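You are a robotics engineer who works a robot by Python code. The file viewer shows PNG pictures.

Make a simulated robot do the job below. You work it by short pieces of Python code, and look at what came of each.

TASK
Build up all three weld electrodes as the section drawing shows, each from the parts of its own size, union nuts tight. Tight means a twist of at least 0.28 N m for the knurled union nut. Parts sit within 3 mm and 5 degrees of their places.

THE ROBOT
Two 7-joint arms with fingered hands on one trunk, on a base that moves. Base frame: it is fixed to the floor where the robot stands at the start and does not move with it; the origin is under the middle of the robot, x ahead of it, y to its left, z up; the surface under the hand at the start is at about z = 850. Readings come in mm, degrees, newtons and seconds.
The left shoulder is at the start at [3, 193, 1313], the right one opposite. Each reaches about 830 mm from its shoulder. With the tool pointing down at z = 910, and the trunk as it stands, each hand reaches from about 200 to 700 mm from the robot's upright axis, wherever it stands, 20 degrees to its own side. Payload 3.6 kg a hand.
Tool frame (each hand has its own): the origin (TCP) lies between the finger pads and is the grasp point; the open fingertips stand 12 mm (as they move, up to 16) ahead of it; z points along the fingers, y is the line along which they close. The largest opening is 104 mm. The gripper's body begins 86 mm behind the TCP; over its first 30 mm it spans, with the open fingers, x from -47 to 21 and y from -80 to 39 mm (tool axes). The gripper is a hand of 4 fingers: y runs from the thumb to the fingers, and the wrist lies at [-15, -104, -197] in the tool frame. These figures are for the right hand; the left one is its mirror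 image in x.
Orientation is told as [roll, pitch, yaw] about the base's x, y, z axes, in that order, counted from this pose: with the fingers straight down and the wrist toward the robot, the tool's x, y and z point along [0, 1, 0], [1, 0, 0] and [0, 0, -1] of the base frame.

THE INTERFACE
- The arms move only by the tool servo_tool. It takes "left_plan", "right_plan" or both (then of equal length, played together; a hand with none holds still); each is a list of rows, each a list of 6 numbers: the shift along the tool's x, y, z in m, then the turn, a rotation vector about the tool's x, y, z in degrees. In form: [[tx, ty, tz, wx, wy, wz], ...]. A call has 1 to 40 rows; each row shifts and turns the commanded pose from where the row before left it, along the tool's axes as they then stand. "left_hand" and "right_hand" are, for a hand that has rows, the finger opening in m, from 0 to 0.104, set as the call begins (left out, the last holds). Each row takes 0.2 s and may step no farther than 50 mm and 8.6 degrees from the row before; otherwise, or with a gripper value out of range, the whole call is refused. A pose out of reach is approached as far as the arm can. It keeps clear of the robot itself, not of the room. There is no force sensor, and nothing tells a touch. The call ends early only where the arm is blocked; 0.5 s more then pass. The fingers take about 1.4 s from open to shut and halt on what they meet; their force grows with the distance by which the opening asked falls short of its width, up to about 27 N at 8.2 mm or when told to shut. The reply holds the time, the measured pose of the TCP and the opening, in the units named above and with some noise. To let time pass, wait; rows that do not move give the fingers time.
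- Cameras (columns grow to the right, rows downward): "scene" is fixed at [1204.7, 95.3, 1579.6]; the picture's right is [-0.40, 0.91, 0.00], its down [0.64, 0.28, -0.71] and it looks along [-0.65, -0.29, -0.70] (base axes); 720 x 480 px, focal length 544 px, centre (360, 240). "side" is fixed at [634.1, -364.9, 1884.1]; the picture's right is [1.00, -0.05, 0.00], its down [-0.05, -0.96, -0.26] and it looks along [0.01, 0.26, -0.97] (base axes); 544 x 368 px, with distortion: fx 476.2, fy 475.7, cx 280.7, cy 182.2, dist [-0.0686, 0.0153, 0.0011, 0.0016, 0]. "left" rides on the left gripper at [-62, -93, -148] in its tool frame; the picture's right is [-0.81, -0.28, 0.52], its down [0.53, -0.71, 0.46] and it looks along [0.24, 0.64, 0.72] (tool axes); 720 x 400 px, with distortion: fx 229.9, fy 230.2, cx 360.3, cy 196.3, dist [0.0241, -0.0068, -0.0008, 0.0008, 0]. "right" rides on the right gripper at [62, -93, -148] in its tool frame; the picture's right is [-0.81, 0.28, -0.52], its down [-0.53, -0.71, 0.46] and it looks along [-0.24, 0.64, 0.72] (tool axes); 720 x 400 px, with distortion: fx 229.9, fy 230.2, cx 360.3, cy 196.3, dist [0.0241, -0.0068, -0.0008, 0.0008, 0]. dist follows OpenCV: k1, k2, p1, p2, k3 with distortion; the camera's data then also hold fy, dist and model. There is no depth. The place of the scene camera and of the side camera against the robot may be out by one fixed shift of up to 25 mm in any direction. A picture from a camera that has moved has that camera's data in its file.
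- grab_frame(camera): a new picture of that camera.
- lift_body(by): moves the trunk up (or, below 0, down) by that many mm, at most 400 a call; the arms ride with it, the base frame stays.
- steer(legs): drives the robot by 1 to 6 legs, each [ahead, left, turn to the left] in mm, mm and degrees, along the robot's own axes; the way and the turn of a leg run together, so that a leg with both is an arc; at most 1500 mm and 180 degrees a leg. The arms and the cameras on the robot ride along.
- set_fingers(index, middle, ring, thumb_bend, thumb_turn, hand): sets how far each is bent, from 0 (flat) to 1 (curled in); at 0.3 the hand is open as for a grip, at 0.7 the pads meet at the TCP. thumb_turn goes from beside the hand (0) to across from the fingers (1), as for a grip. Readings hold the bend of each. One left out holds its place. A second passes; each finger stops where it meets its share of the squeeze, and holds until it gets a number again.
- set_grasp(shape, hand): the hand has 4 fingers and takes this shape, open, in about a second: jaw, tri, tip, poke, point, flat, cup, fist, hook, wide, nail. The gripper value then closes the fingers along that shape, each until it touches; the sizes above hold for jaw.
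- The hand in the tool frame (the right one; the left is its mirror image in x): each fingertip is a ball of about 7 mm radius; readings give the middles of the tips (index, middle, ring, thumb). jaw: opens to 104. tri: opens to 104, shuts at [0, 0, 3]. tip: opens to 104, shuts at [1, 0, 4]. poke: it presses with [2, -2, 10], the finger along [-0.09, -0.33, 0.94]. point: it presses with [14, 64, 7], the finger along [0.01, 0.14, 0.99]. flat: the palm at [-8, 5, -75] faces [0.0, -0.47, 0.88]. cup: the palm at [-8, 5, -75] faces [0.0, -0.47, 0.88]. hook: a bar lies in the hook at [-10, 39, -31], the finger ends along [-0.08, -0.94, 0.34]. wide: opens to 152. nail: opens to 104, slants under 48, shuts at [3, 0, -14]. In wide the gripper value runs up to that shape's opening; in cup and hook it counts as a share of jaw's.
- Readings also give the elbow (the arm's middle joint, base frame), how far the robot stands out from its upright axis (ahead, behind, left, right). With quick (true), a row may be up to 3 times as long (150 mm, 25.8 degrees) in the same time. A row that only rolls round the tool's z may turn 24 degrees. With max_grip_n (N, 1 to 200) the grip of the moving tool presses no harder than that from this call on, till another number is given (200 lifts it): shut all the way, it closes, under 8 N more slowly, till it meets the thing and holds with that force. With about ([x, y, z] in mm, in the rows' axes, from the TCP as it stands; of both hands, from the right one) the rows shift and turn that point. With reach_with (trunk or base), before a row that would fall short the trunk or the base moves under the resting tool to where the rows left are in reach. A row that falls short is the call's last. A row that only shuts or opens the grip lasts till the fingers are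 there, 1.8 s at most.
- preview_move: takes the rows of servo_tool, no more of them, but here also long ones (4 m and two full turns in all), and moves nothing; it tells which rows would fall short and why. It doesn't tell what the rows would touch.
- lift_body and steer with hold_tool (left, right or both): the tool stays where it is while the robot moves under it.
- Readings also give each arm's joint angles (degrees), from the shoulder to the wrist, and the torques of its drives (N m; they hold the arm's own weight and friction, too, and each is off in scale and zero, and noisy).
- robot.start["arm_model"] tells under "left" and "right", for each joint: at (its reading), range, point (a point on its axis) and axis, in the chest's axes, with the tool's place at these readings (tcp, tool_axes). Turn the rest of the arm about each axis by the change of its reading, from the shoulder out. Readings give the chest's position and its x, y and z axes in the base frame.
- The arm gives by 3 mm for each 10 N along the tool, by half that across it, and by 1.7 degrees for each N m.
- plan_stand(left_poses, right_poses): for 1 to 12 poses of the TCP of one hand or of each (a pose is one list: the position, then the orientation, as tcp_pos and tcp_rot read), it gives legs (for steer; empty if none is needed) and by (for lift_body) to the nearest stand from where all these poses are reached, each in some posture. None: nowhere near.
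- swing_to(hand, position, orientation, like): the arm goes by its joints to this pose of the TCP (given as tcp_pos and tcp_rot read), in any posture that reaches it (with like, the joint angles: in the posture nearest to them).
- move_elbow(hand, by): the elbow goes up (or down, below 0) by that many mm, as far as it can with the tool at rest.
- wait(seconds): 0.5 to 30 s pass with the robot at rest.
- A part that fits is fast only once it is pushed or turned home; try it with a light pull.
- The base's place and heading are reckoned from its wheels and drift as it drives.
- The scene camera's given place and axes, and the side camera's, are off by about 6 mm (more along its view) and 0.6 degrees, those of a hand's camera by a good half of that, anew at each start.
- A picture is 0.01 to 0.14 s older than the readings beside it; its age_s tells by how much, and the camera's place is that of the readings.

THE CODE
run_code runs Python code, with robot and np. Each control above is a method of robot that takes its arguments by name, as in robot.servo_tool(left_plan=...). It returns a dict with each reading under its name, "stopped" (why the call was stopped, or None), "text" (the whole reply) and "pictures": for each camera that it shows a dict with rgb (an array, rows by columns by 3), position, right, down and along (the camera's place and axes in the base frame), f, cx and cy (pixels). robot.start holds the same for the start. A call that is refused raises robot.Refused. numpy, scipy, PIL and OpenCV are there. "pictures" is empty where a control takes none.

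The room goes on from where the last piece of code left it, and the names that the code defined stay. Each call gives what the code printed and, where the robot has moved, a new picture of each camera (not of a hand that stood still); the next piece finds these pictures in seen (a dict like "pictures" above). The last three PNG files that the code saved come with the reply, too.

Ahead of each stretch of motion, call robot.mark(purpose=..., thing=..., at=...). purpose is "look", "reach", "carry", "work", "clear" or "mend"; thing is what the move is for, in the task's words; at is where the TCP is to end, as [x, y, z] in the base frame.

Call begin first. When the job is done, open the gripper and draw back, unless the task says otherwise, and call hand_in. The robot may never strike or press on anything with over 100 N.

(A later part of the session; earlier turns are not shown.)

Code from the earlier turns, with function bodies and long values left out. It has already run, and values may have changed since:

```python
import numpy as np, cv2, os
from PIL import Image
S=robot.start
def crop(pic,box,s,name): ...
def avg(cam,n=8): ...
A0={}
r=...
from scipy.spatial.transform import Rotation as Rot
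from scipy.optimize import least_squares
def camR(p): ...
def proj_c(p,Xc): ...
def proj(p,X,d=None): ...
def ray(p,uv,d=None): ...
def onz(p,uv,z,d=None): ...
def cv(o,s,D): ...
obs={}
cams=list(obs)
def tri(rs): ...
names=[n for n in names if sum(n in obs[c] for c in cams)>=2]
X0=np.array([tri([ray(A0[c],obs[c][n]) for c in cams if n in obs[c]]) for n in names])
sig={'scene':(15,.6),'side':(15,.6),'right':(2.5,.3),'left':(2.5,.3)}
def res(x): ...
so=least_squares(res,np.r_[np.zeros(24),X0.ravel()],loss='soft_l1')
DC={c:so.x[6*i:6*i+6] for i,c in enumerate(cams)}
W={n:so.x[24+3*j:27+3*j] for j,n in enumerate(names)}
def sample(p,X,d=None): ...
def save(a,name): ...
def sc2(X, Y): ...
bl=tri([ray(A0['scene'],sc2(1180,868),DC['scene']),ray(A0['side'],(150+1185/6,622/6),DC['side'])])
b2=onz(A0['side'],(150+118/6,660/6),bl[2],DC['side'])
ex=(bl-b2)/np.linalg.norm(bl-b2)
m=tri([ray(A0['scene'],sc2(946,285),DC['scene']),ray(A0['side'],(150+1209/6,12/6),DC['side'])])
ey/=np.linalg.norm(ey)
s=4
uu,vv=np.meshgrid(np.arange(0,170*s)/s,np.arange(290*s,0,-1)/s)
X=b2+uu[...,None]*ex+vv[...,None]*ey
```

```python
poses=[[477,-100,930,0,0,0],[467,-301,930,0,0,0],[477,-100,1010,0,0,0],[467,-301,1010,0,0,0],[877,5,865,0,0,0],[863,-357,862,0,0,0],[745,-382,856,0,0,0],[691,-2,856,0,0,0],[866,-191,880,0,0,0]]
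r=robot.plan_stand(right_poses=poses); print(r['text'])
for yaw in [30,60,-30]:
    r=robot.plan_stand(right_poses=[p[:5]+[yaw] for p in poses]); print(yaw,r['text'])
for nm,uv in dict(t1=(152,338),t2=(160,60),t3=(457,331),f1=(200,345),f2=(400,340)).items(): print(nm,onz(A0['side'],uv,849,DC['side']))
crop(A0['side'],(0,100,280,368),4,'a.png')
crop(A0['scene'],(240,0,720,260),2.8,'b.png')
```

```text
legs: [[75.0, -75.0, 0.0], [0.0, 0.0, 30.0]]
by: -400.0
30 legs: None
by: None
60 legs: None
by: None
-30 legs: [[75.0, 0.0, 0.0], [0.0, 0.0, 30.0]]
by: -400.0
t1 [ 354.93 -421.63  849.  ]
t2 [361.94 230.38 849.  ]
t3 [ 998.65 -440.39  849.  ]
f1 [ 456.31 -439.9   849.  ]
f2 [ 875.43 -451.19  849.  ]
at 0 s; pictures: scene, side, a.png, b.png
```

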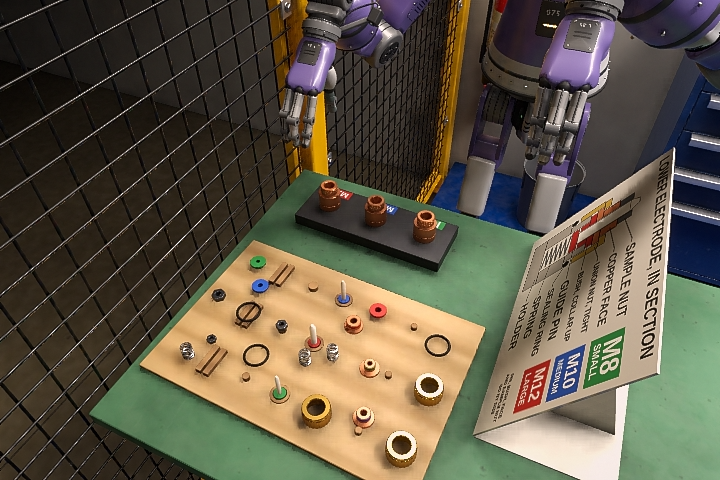

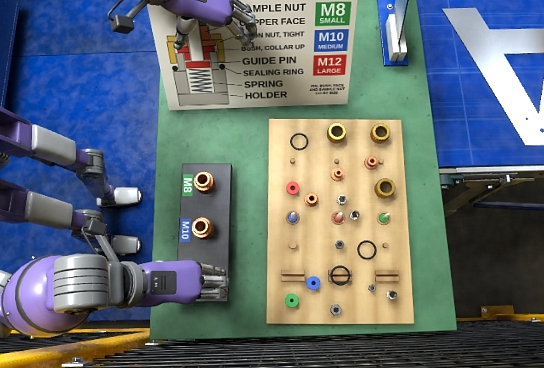

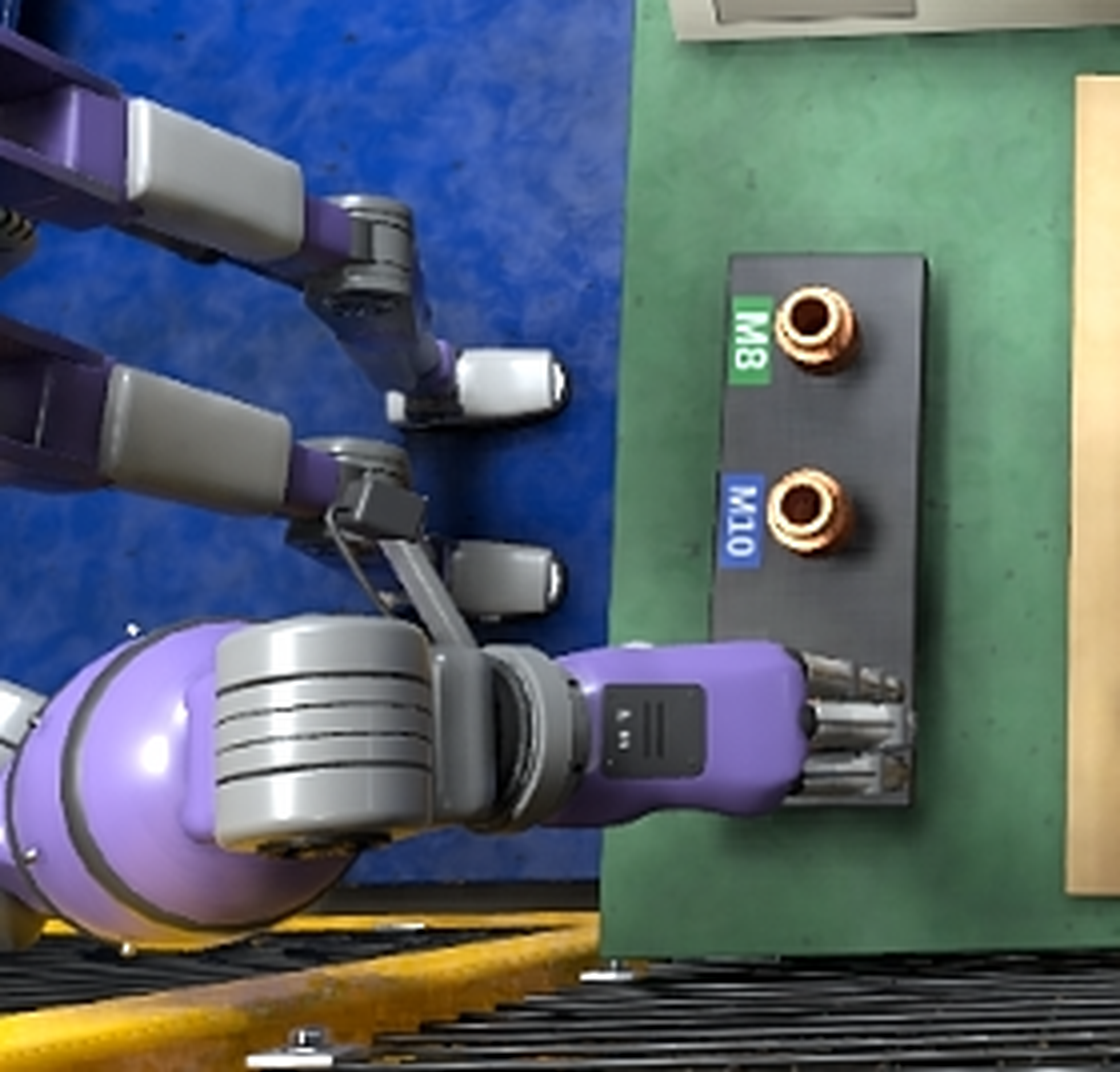

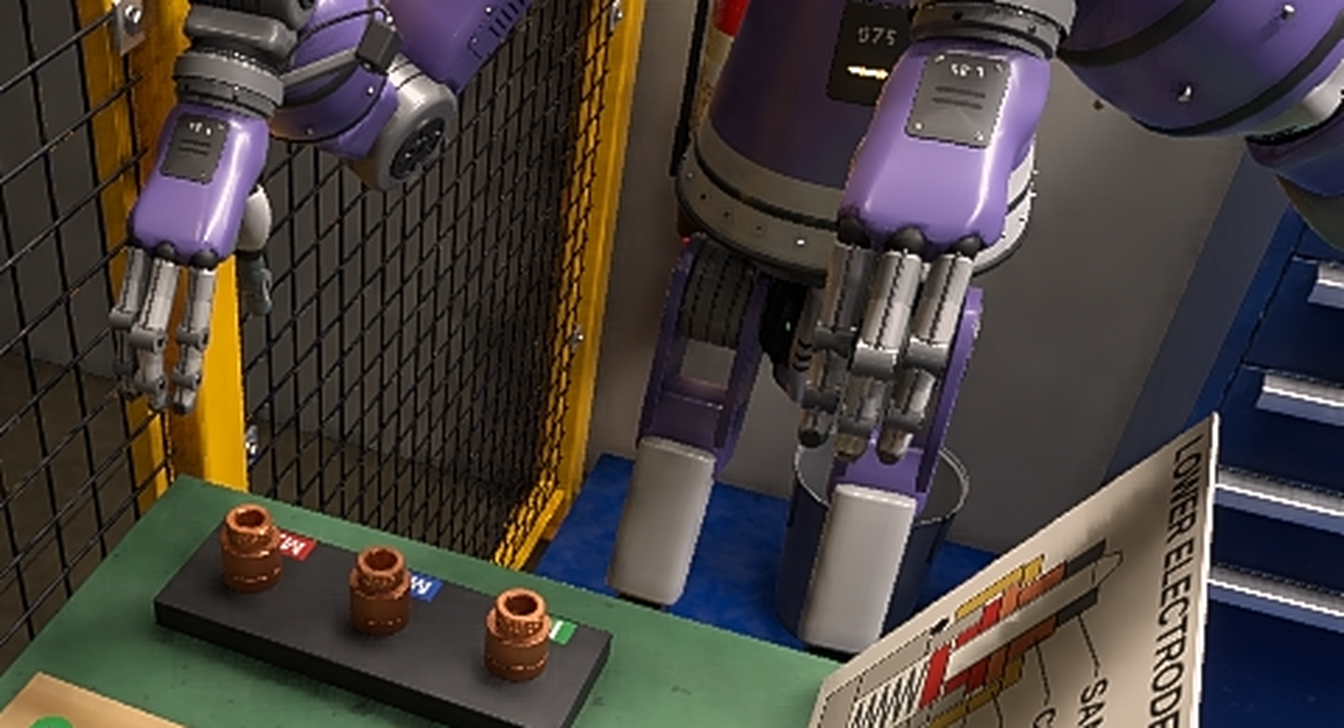

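```python
R00=np.array([[0,1,0],[1,0,0],[0,0,-1]],float).T
def rpy2R(a): return Rot.from_euler('xyz',a,degrees=True).as_matrix()@R00
def R2rpy(R): return Rot.from_matrix(R@R00.T).as_euler('xyz',degrees=True)
def row(p0,R0,p1,R1):
    return list(R0.T@(np.array(p1,float)-p0)/1000)+list(np.degrees(Rot.from_matrix(R0.T@R1).as_rotvec()))
p0=np.array(S['right_tcp_pos']); R0=rpy2R(S['right_tcp_rot'])
for x in [640,680,720,760,800,840,880,920]:
    r=robot.preview_move(right_plan=[row(p0,R0,[x,-200,865],rpy2R([0,0,0]))]); print(x,r['text'])
print(r.keys())
# fence + legs
print('post foot',onz(A0['side'],(90,334),0,DC['side']),onz(A0['side'],(500,311),0,DC['side']))
def T2(a,b): return tri([ray(A0['scene'],a,DC['scene']),ray(A0['side'],b,DC['side'])])
print('pad R top',T2((240+678/2.8,448/2.8),(112/4,100+420/4)),'pad L top',T2((240+875/2.8,492/2.8),(133/4,100+155/4)))
print('pad R bot',T2((240+645/2.8,595/2.8),(288/4,100+468/4)),'pad L bot',T2((240+842/2.8,643/2.8),(300/4,100+210/4)))
print('clip',T2((240+128/2.8,17/2.8),(310/4,100+1040/4)))
```

```text
640 every row is in reach
right fingertips at the last pose, as now bent (base frame): [[698.0, -193.0, 862.0], [699.0, -210.0, 861.0], [699.0, -227.0, 865.0], [581.0, -199.0, 863.0]]
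680 right hand would fall short: row 1 (row 1: the arm is stretched; short by 27.0 mm and 0.0 degrees; the last pose is in reach with the trunk moved by -100.0 mm; with reach_with the robot looks for a place from which the rows are in reach)
right fingertips at the last pose, as now bent (base frame): [[738.0, -193.0, 862.0], [739.0, -210.0, 861.0], [739.0, -227.0, 865.0], [621.0, -199.0, 863.0]]
720 right hand would fall short: row 1 (row 1: the arm is stretched; short by 68.0 mm and 0.0 degrees; the last pose is in reach with the trunk moved by -150.0 mm; with reach_with the robot looks for a place from which the rows are in reach)
right fingertips at the last pose, as now bent (base frame): [[778.0, -193.0, 862.0], [779.0, -210.0, 861.0], [779.0, -227.0, 865.0], [661.0, -199.0, 863.0]]
760 right hand would fall short: row 1 (row 1: the arm is stretched; short by 108.0 mm and 0.0 degrees; the last pose is in reach with the trunk moved by -150.0 mm; with reach_with the robot looks for a place from which the rows are in reach)
right fingertips at the last pose, as now bent (base frame): [[818.0, -193.0, 862.0], [819.0, -210.0, 861.0], [819.0, -227.0, 865.0], [701.0, -199.0, 863.0]]
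800 right hand would fall short: row 1 (row 1: the arm is stretched; short by 147.0 mm and 0.0 degrees; the last pose is in reach with the trunk moved by -300.0 mm; with reach_with the robot looks for a place from which the rows are in reach)
right fingertips at the last pose, as now bent (base frame): [[858.0, -193.0, 862.0], [859.0, -210.0, 861.0], [859.0, -227.0, 865.0], [741.0, -199.0, 863.0]]
840 right hand would fall short: row 1 (row 1: the arm is stretched; short by 185.0 mm and 0.0 degrees; no clear posture reaches the last pose from here; it does with the base 100.0 mm ahead and 0.0 to the left and the trunk moved by -300.0; with reach_with the robot looks for a place from which the rows are in reach)
right fingertips at the last pose, as now bent (base frame): [[898.0, -193.0, 862.0], [899.0, -210.0, 861.0], [899.0, -227.0, 865.0], [781.0, -199.0, 863.0]]
880 right hand would fall short: row 1 (row 1: the arm is stretched; short by 224.0 mm and 0.0 degrees; no clear posture reaches the last pose from here; it does with the base 200.0 mm ahead and 0.0 to the left and the trunk moved by -150.0; with reach_with the robot looks for a place from which the rows are in reach)
right fingertips at the last pose, as now bent (base frame): [[938.0, -193.0, 862.0], [939.0, -210.0, 861.0], [939.0, -227.0, 865.0], [821.0, -199.0, 863.0]]
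920 right hand would fall short: row 1 (row 1: the arm is stretched; short by 263.0 mm and 0.0 degrees; no clear posture reaches the last pose from here; it does with the base 200.0 mm ahead and 0.0 to the left and the trunk moved by -150.0; with reach_with the robot looks for a place from which the rows are in reach)
right fingertips at the last pose, as now bent (base frame): [[978.0, -193.0, 862.0], [979.0, -210.0, 861.0], [979.0, -227.0, 865.0], [861.0, -199.0, 863.0]]
dict_keys(['stopped', 'text', 'right hand would fall short', 'right fingertips at the last pose, as now bent (base frame)', 'pictures'])
post foot [-110.61 -435.65    0.  ] [1479.62 -429.61    0.  ]
pad R top [ -2.4  -91.45 725.49] pad L top [ -4.98  89.36 726.1 ]
pad R bot [ 47.75 -93.28 578.48] pad L bot [ 46.78  98.17 583.88]
clip [ 343.53 -432.46 1201.03]
at 0 s; pictures: scene, side
```

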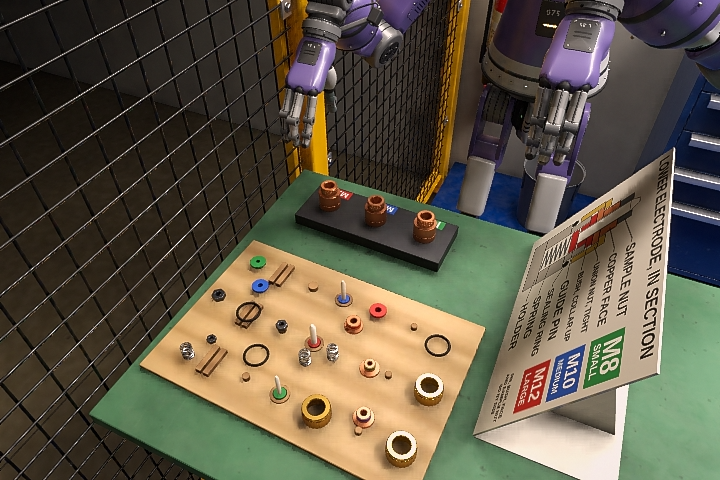

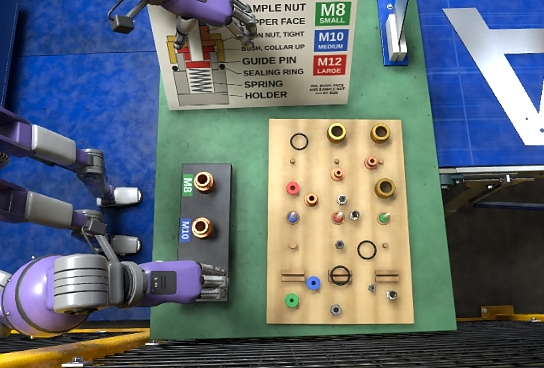

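```python
AM=S['arm_model']
def fk(q,hand='right'):
    m=AM[hand]; R=np.eye(3); t=np.zeros(3); pts=[]; axs=[]
    for i in range(7):
        a=np.array(m['axis'][i]); a=a/np.linalg.norm(a); p=np.array(m['point'][i])
        pts.append(R@p+t); axs.append(R@a)
        Ri=Rot.from_rotvec(a*np.radians(q[i]-m['at'][i])).as_matrix()
        t=t+R@(p-Ri@p); R=R@Ri
    return R@np.array(m['tcp'])+t, R@np.array(m['tool_axes']).T, np.array(pts), np.array(axs)
CP=np.array(S['chest position']); CA=np.array(S['chest axes']).T
def Rz(a): return Rot.from_euler('z',a,degrees=True).as_matrix()
def to_start(p,yaw,st):
    q=Rz(-st[2])@(np.array(p,float)-[st[0],st[1],0]); return list(np.round(q,1))+[0,0,yaw-st[2]]
def ok(p,yaw,st):
    r=robot.plan_stand(right_poses=[to_start(p,yaw,st)])
    return r['legs'] is not None and len(r['legs'])==0 and abs(r['by'])<1
import time
t0=time.time()
far={'u2':(877,5,866),'s3':(863,-357,870),'u3':(873,-125,866),'n12':(745,-382,858)}
near={'h8hi':(476.5,-100,985),'h10hi':(471.5,-201.5,985),'h12hi':(467,-301,985),'h8lo':(476.5,-100,925),'h10lo':(471.5,-201.5,925),'h12lo':(467,-301,925)}
for st in [(170,10,30),(200,20,20)]:
    print(st)
    for n,p in {**far,**near}.items():
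        yaws=[-30,-15,0,15,30] if n in far else [-45,-30,-15,0,15,30,45,60,75]
        print(n,[y for y in yaws if ok(p,y,st)])
    print(time.time()-t0)
```

```text
(170, 10, 30)
u2 []
s3 []
u3 []
n12 []
h8hi []
h10hi [60, 75]
h12hi [15, 30, 45, 60, 75]
h8lo [45, 60, 75]
h10lo [30, 45, 60, 75]
h12lo [-15, 0, 15, 30, 45, 60, 75]
20.850287675857544
(200, 20, 20)
u2 []
s3 []
u3 []
n12 []
h8hi []
h10hi [60, 75]
h12hi [15, 30, 45, 60, 75]
h8lo [-30, 60, 75]
h10lo [30, 45, 60, 75]
h12lo [-15, 0, 15, 30, 45, 60, 75]
40.51749038696289
at 0 s; pictures: scene, side
```

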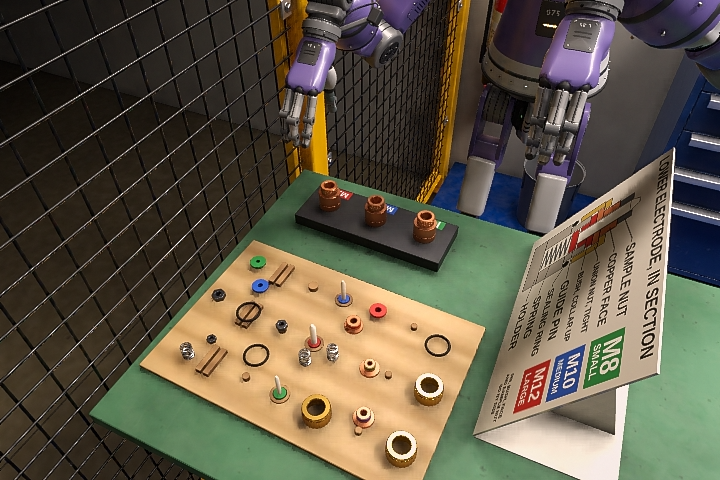

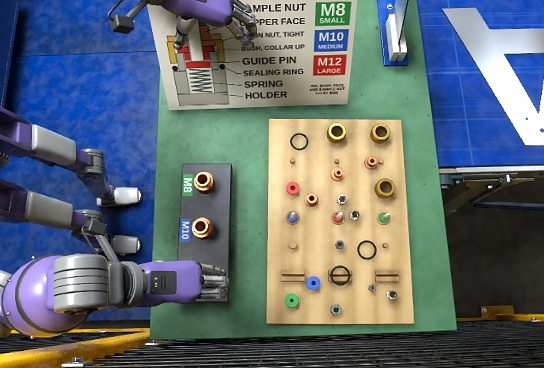

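```python
t0=time.time()
def pv(p,yaw):
    r=robot.preview_move(right_plan=[row(p0,R0,[420,p[1],p[2]],rpy2R([0,0,yaw])),row(np.array([420,p[1],p[2]]),rpy2R([0,0,yaw]),p,rpy2R([0,0,yaw]))])
    return r['text'].split('\n')[0]
for y in [-100,-200,-300]:
    for yaw in [0,30]:
        print(y,yaw,pv([200,y,985],yaw)[:200])
print(time.time()-t0)
```

```text
-100 0 right hand would fall short: row 2 (row 2: joint 4 at its end (1 is at the shoulder); short by 96.0 mm and 0.0 degrees; the last pose is in reach with the trunk moved by -500.0 mm; with reach_with the
-100 30 right hand would fall short: row 2 (row 2: joint 4 at its end (1 is at the shoulder); short by 88.0 mm and 0.0 degrees; no clear posture reaches the last pose from here; it does with the base -100.0 m
-200 0 right hand would fall short: row 2 (row 2: joint 4 at its end (1 is at the shoulder); short by 110.0 mm and 0.0 degrees; the last pose is in reach with the trunk moved by -450.0 mm; with reach_with th
-200 30 right hand would fall short: row 2 (row 2: joint 4 at its end (1 is at the shoulder); short by 75.0 mm and 0.0 degrees; the last pose is in reach with the trunk moved by -400.0 mm; with reach_with the
-300 0 right hand would fall short: row 2 (row 2: joint 4 at its end (1 is at the shoulder); short by 68.0 mm and 0.0 degrees; the last pose is in reach with the trunk moved by -350.0 mm; with reach_with the
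-300 30 every row is in reach
2.049882650375366
at 0 s; pictures: scene, side
```

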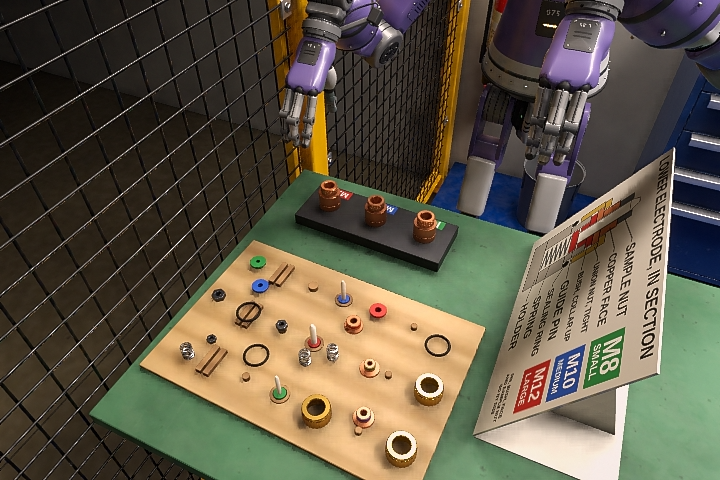

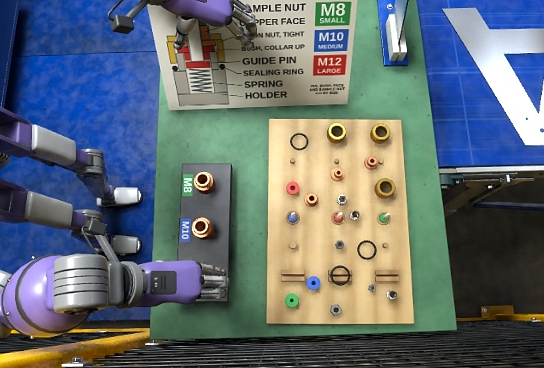

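```python
for q4 in [2,15,30,130,135,140,144]:
    q=list(AM['right']['at']); q[3]=q4; p,R,pts,axs=fk(q); print(q4,np.linalg.norm(pts[5]-pts[1]))
print(pts[1], CP+CA@pts[1])
# fence mesh plane: project candidate planes, compare scene and side / right views
outs=[]
xx,zz=np.meshgrid(np.arange(300,1000,1.0),np.arange(1250,800,-1.0))
for yf in [-450,-470]:
    X=np.stack([xx,np.full_like(xx,yf),zz],-1)
    outs.append(np.hstack([sample(A0[c],X,DC[c])*2 for c in ['scene','left']]))
save(np.vstack(outs),'a.png')
```

```text
2 601.0402896557358
15 602.5953529761497
30 594.7819281642094
130 307.2061738012934
135 284.35926915806107
140 260.98831532698887
144 241.94745490539918
[  20.  -192.6    0. ] [   2.46 -192.5  1313.33]
at 0 s; pictures: a.png
```

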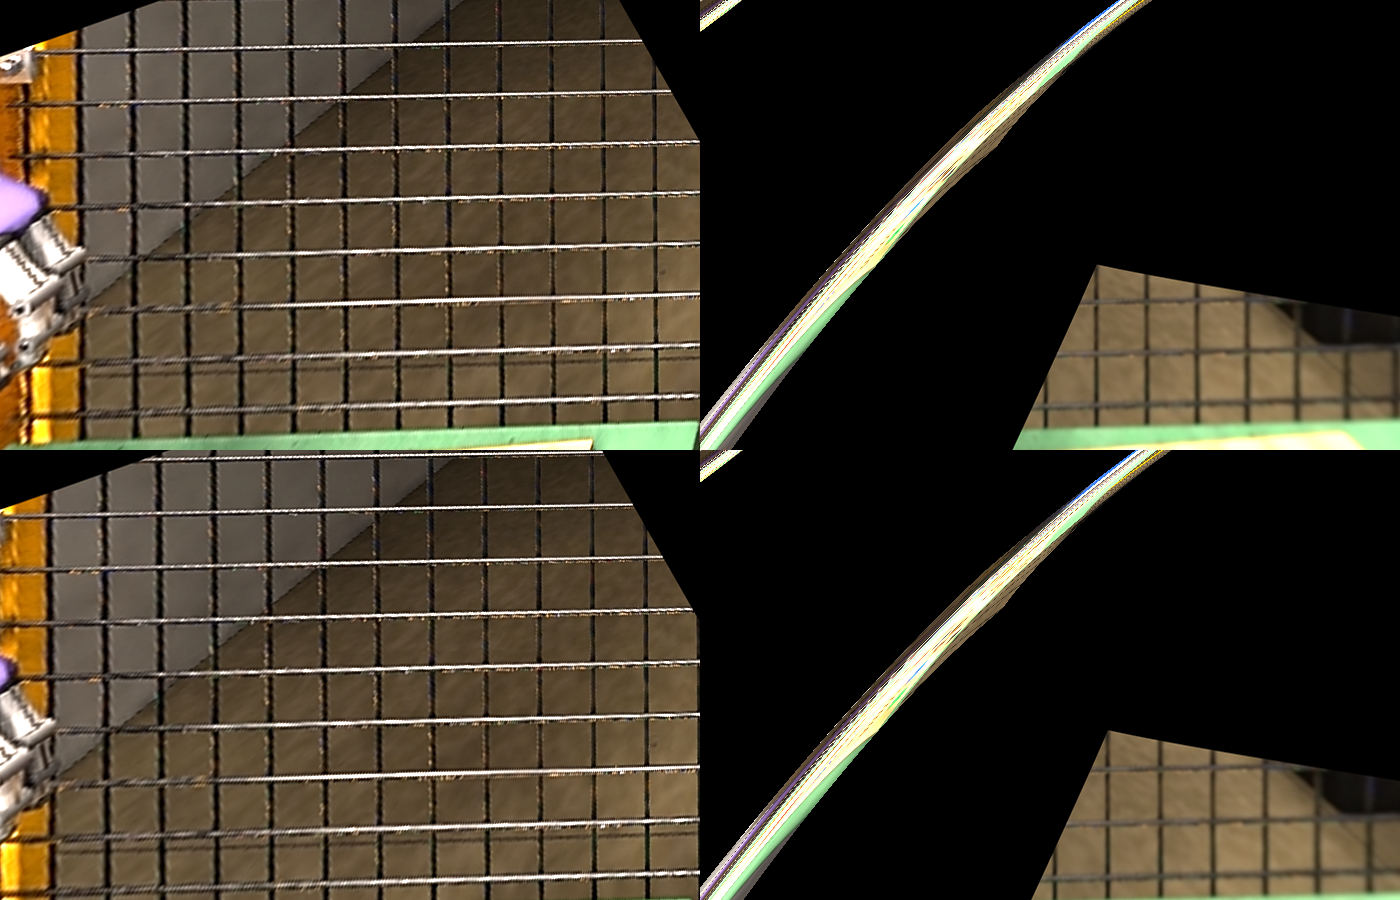

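```python
from scipy.spatial.transform import Slerp
CMD={h:[np.array(S[h+'_tcp_pos']),rpy2R(S[h+'_tcp_rot'])] for h in ['left','right']}
LAST=S
def brief(r,h='right'):
    print('t',r['time'],'stop',r['stopped'],'| tcp',r[h+'_tcp_pos'],r[h+'_tcp_rot'],'gap',r[h+'_finger_gap'],'| elbow',r[h+'_elbow'],'q',r[h+'_joint angles'])
    print('   tips',r[h+'_fingertips'],'bend',r[h+'_bend'],'tau',r[h+'_joint torques'],'trunk',r['trunk travel left (down, up)'],'out',r['stands out'])
def mkrows(p,R,way,step=35,rstep=7):
    rows=[]
    for w in way:
        p1=np.array(w[0],float); R1=w[1] if np.ndim(w[1])==2 else rpy2R(w[1]); st=w[2] if len(w)>2 else step
        ang=np.degrees(Rot.from_matrix(R.T@R1).magnitude())
        n=max(1,int(np.ceil(np.linalg.norm(p1-p)/st-1e-6)),int(np.ceil(ang/rstep-1e-6)))
        sl=Slerp([0,1],Rot.from_matrix([R,R1])); pa,Ra=p,R
        for i in range(1,n+1):
            pb=p+(p1-p)*i/n; Rb=sl(i/n).as_matrix(); rows.append(row(pa,Ra,pb,Rb)); pa,Ra=pb,Rb
        p,R=p1,R1
    return rows,p,R
rows,pl,Rl=mkrows(*CMD['left'],[([490,220,1210],[0,-12,8]),([440,380,1195],[0,-28,18]),([420,470,1160],[0,-35,25])])
r=robot.preview_move(left_plan=rows); print(r['text'])
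if 'every row' in r['text']:
    robot.mark(purpose='clear',thing='idle left hand, away from the section drawing',at=[420,470,1160])
    r=robot.servo_tool(left_plan=rows); brief(r,'left'); CMD['left']=[pl,Rl]
    robot.mark(purpose='reach',thing='spring',at=[775,-147,875])
    r=robot.set_grasp(shape='tri',hand='right'); brief(r); LAST=r
```

```text
every row is in reach
left fingertips at the last pose, as now bent (base frame): [[467.0, 485.0, 1191.0], [461.0, 501.0, 1190.0], [453.0, 516.0, 1194.0], [377.0, 450.0, 1124.0]]
t 3.1 stop None | tcp [419.0, 470.9, 1160.2] [0.2, -35.0, 24.5] gap 104.1 | elbow [-14.2, 498.4, 1383.1] q [32.0, 106.1, -47.3, 127.7, 2.2, -49.3, 107.6]
   tips [[-5.8, 57.3, 2.5], [10.7, 59.0, 4.1], [28.0, 59.3, -0.1], [0.0, -59.1, 1.9]] bend [0.3, 0.3, 0.3, 0.3, 0.97] tau [7.0, 11.68, 6.13, 0.64, -0.57, -0.41, 0.26] trunk [-536.0, 0.0] out [545.0, 260.0, 568.0, 407.0]
t 4.0 stop None | tcp [468.2, -315.7, 1062.3] [-0.1, 0.0, -0.1] gap 101.8 | elbow [138.4, -341.1, 1077.6] q [30.4, 28.2, 4.9, 109.7, 28.8, -97.0, 5.1]
   tips [[8.1, 58.6, 3.1], [-9.6, 59.1, 4.8], [-24.9, -7.4, -49.9], [0.2, -59.2, 1.8]] bend [0.31, 0.3, 0.92, 0.3, 0.97] tau [11.42, 4.8, 3.67, 4.98, 0.02, 0.67, -0.01] trunk [-536.0, 0.0] out [545.0, 260.0, 568.0, 407.0]
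at 4 s; pictures: scene, left, side
```

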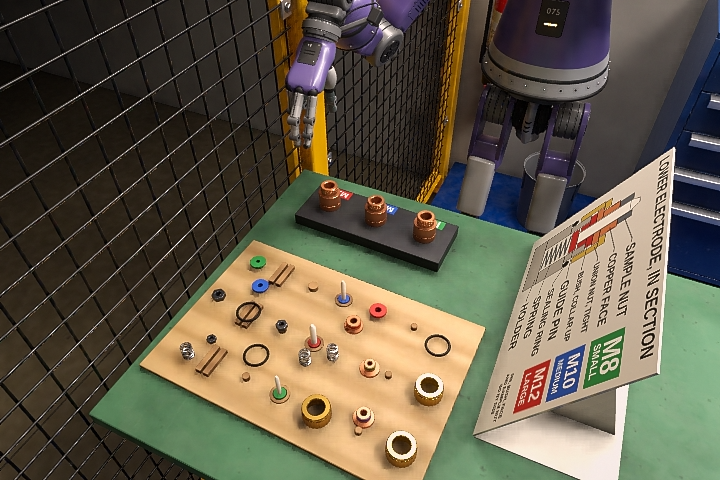

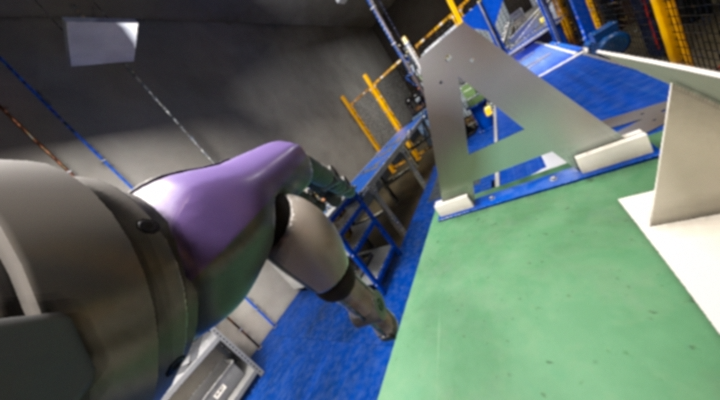

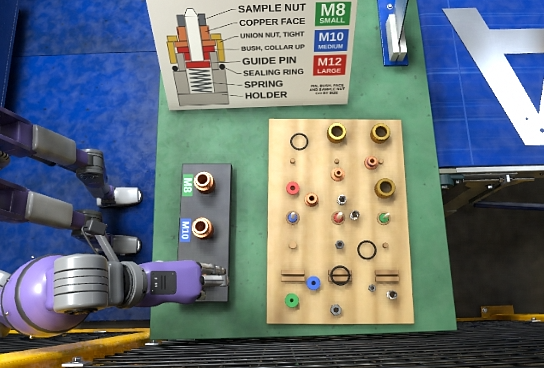

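```python
A1={c:avg(c,6)[0] for c in ['scene','side','right']}
robot.mark(purpose='reach',thing='spring',at=[636,-283,1062])
r=robot.steer(legs=[[168,32,0]]); print(r['text']); LAST=r
```

```text
time: 9.8
left_tcp_pos: [541.9, 493.6, 1159.9]
left_tcp_rot: [0.2, -35.0, 24.8]
left_finger_gap: 104.1
left_shape: jaw
left_bend: [0.3, 0.3, 0.3, 0.3, 0.97]
left_fingertips: [[-5.8, 57.3, 2.5], [10.7, 59.0, 4.1], [28.0, 59.3, -0.1], [0.0, -59.1, 1.9]]
left_joint angles: [32.0, 106.0, -47.1, 127.8, 2.6, -49.6, 107.3]
left_joint torques: [7.08, 12.02, 5.68, 0.26, -0.59, -0.25, 0.32]
left_elbow: [110.0, 520.1, 1378.6]
right_tcp_pos: [590.4, -292.5, 1060.9]
right_tcp_rot: [-0.1, 0.0, -0.1]
right_finger_gap: 101.8
right_shape: tri
right_bend: [0.31, 0.3, 0.95, 0.3, 0.97]
right_fingertips: [[8.1, 58.6, 3.1], [-9.6, 59.1, 4.8], [-24.4, -7.4, -54.6], [-0.1, -59.9, 2.8]]
right_joint angles: [30.4, 28.2, 4.9, 109.7, 28.8, -97.0, 5.1]
right_joint torques: [11.41, 4.71, 3.84, 5.43, 0.0, 0.62, -0.04]
right_elbow: [262.0, -319.2, 1076.5]
trunk travel left (down, up): [-539.0, -2.0]
robot x, y, heading: [121.9, 22.7, -0.1]
stands out: [545.0, 260.0, 568.0, 407.0]
chest position: [101.1, 21.4, 1317.3]
chest axes: [[0.9943, 0.0006, -0.1067], [-0.0006, 1.0, 0.0], [0.1067, 0.0001, 0.9943]]
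stopped in leg 1: the robot was blocked (the scanner: something stands in the base's way); the commanded pose is now the measured one
at 10 s; pictures: scene, right, left, side
```

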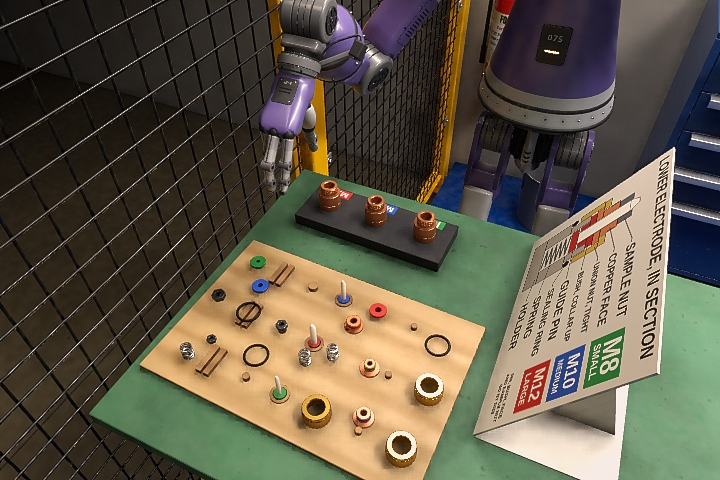

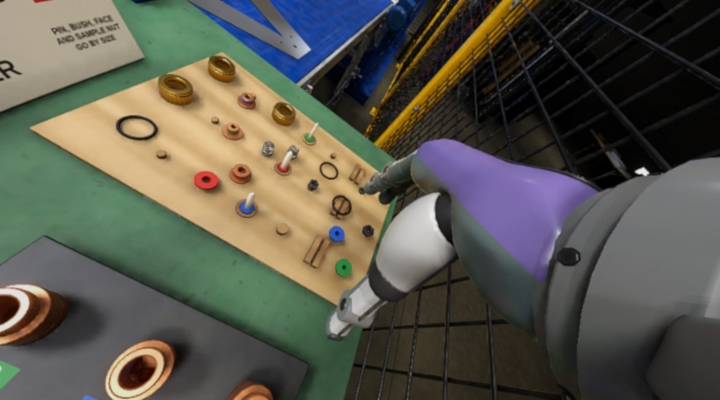

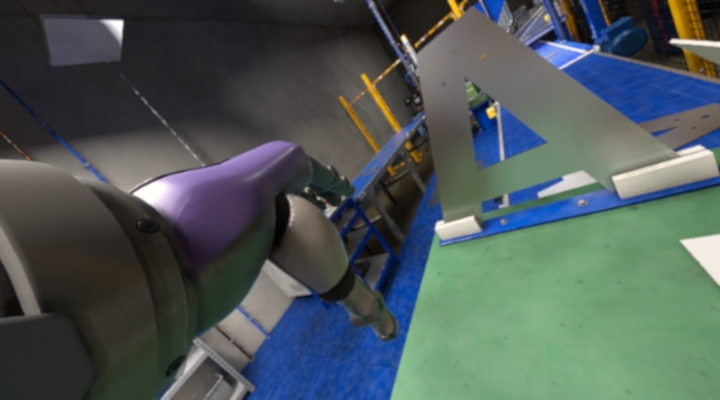

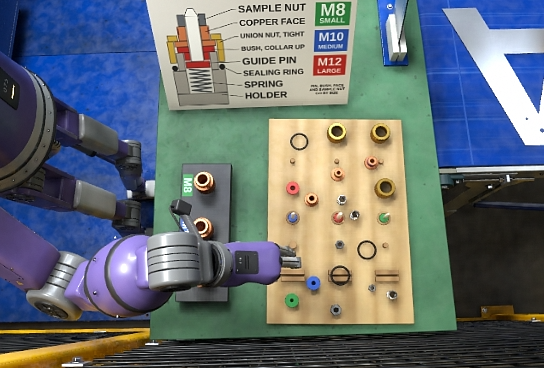

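```python
A2={c:avg(c,6)[0] for c in ['scene','side','right']}; A2r=LAST
robot.mark(purpose='reach',thing='spring',at=[655,-160,1061])
r=robot.steer(legs=[[0,0,15]]); print(r['text']); LAST=r
```

```text
time: 11.2
left_tcp_pos: [403.0, 585.9, 1159.8]
left_tcp_rot: [0.2, -34.9, 39.9]
left_finger_gap: 104.1
left_shape: jaw
left_bend: [0.3, 0.3, 0.3, 0.3, 0.97]
left_fingertips: [[-5.8, 57.3, 2.5], [10.7, 59.0, 4.1], [28.0, 59.3, -0.1], [0.0, -59.1, 1.9]]
left_joint angles: [32.0, 106.0, -47.1, 127.8, 2.5, -49.6, 107.4]
left_joint torques: [6.46, 11.62, 5.69, 0.35, -0.52, -0.35, 0.27]
left_elbow: [-19.3, 500.7, 1382.9]
right_tcp_pos: [657.0, -160.1, 1062.7]
right_tcp_rot: [-0.1, -0.1, 15.1]
right_finger_gap: 101.8
right_shape: tri
right_bend: [0.31, 0.3, 0.95, 0.3, 0.97]
right_fingertips: [[8.1, 58.6, 3.1], [-9.6, 59.1, 4.8], [-24.4, -7.4, -54.6], [-0.1, -59.9, 2.8]]
right_joint angles: [30.5, 28.2, 4.9, 109.7, 28.8, -97.0, 5.1]
right_joint torques: [11.12, 4.82, 3.96, 5.41, 0.05, 0.69, -0.01]
right_elbow: [344.4, -270.7, 1077.7]
trunk travel left (down, up): [-539.0, -2.0]
robot x, y, heading: [117.3, 24.0, 15.1]
stands out: [545.0, 260.0, 568.0, 407.0]
chest position: [102.2, 16.3, 1316.7]
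chest axes: [[0.9597, 0.26, -0.1069], [-0.2615, 0.9652, 0.0001], [0.1032, 0.0279, 0.9943]]
at 11 s; pictures: scene, right, left, side
```

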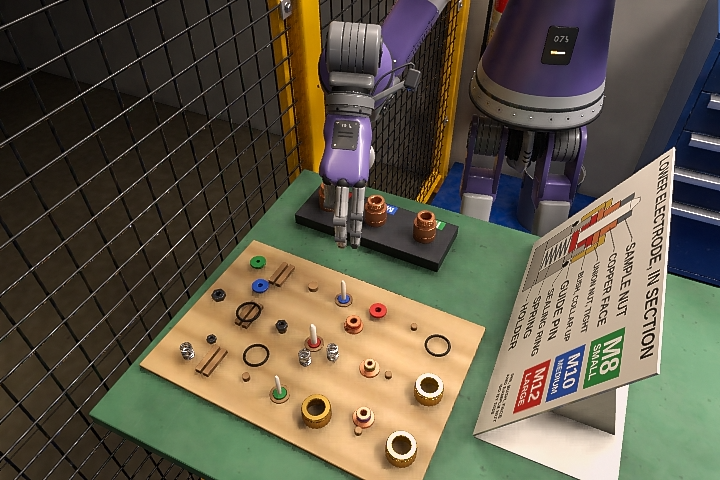

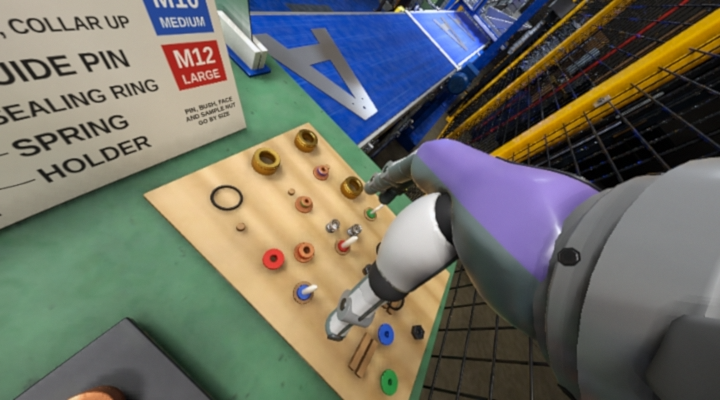

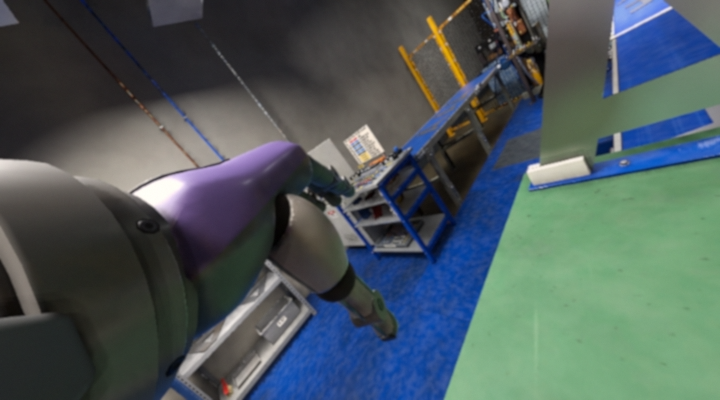

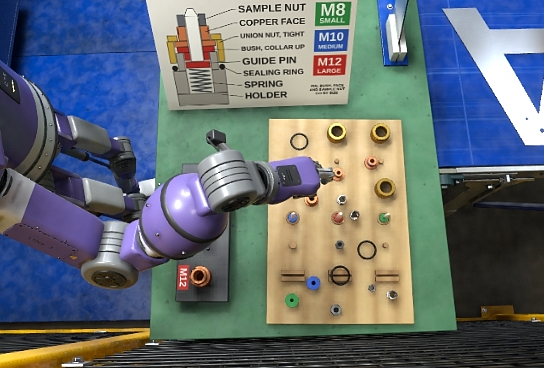

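```python
A3={c:avg(c,8)[0] for c in ['scene','side','right']}; A3r=LAST
for p,r in [(A0['right'],S),(S['pictures']['right'],S),(A2['right'],A2r),(A3['right'],A3r),(seen['right'],A3r)]:
    Rt=rpy2R(r['right_tcp_rot']); print(Rt.T@(p['position']-np.array(r['right_tcp_pos'])), (Rt.T@camR(p)).T.ravel().round(4).tolist())
print(A1['right']['position'],A0['right']['position'], A3['scene']['position'],A3['side']['position'])
r=robot.grab_frame(camera='right'); print(r.keys())
crop(A3['right'],(130,110,450,400),3.6,'a.png')
crop(A2['right'],(0,40,400,400),3,'b.png')
```

```text
[  63.18  -91.31 -147.01] [-0.8104, 0.2753, -0.5172, -0.5332, -0.7125, 0.4562, -0.2429, 0.6454, 0.7242]
[  63.18  -91.31 -147.01] [-0.8104, 0.2753, -0.5172, -0.5332, -0.7125, 0.4562, -0.2429, 0.6454, 0.7242]
[  61.58  -92.61 -148.71] [-0.8109, 0.2773, -0.5153, -0.5333, -0.7127, 0.4557, -0.2409, 0.6443, 0.7258]
[  62.16  -92.49 -147.17] [-0.8111, 0.2777, -0.5148, -0.5327, -0.7141, 0.4541, -0.2415, 0.6426, 0.7272]
[  62.16  -92.49 -147.17] [-0.8111, 0.2777, -0.5148, -0.5327, -0.7141, 0.4541, -0.2415, 0.6426, 0.7272]
[ 377.1 -252.  1209.1] [ 377.1 -252.  1209.1] [1204.6   95.4 1579.6] [ 634.  -364.8 1884.1]
dict_keys(['stopped', 'text', 'taken', 'pictures'])
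at 11 s; pictures: a.png, b.png
```

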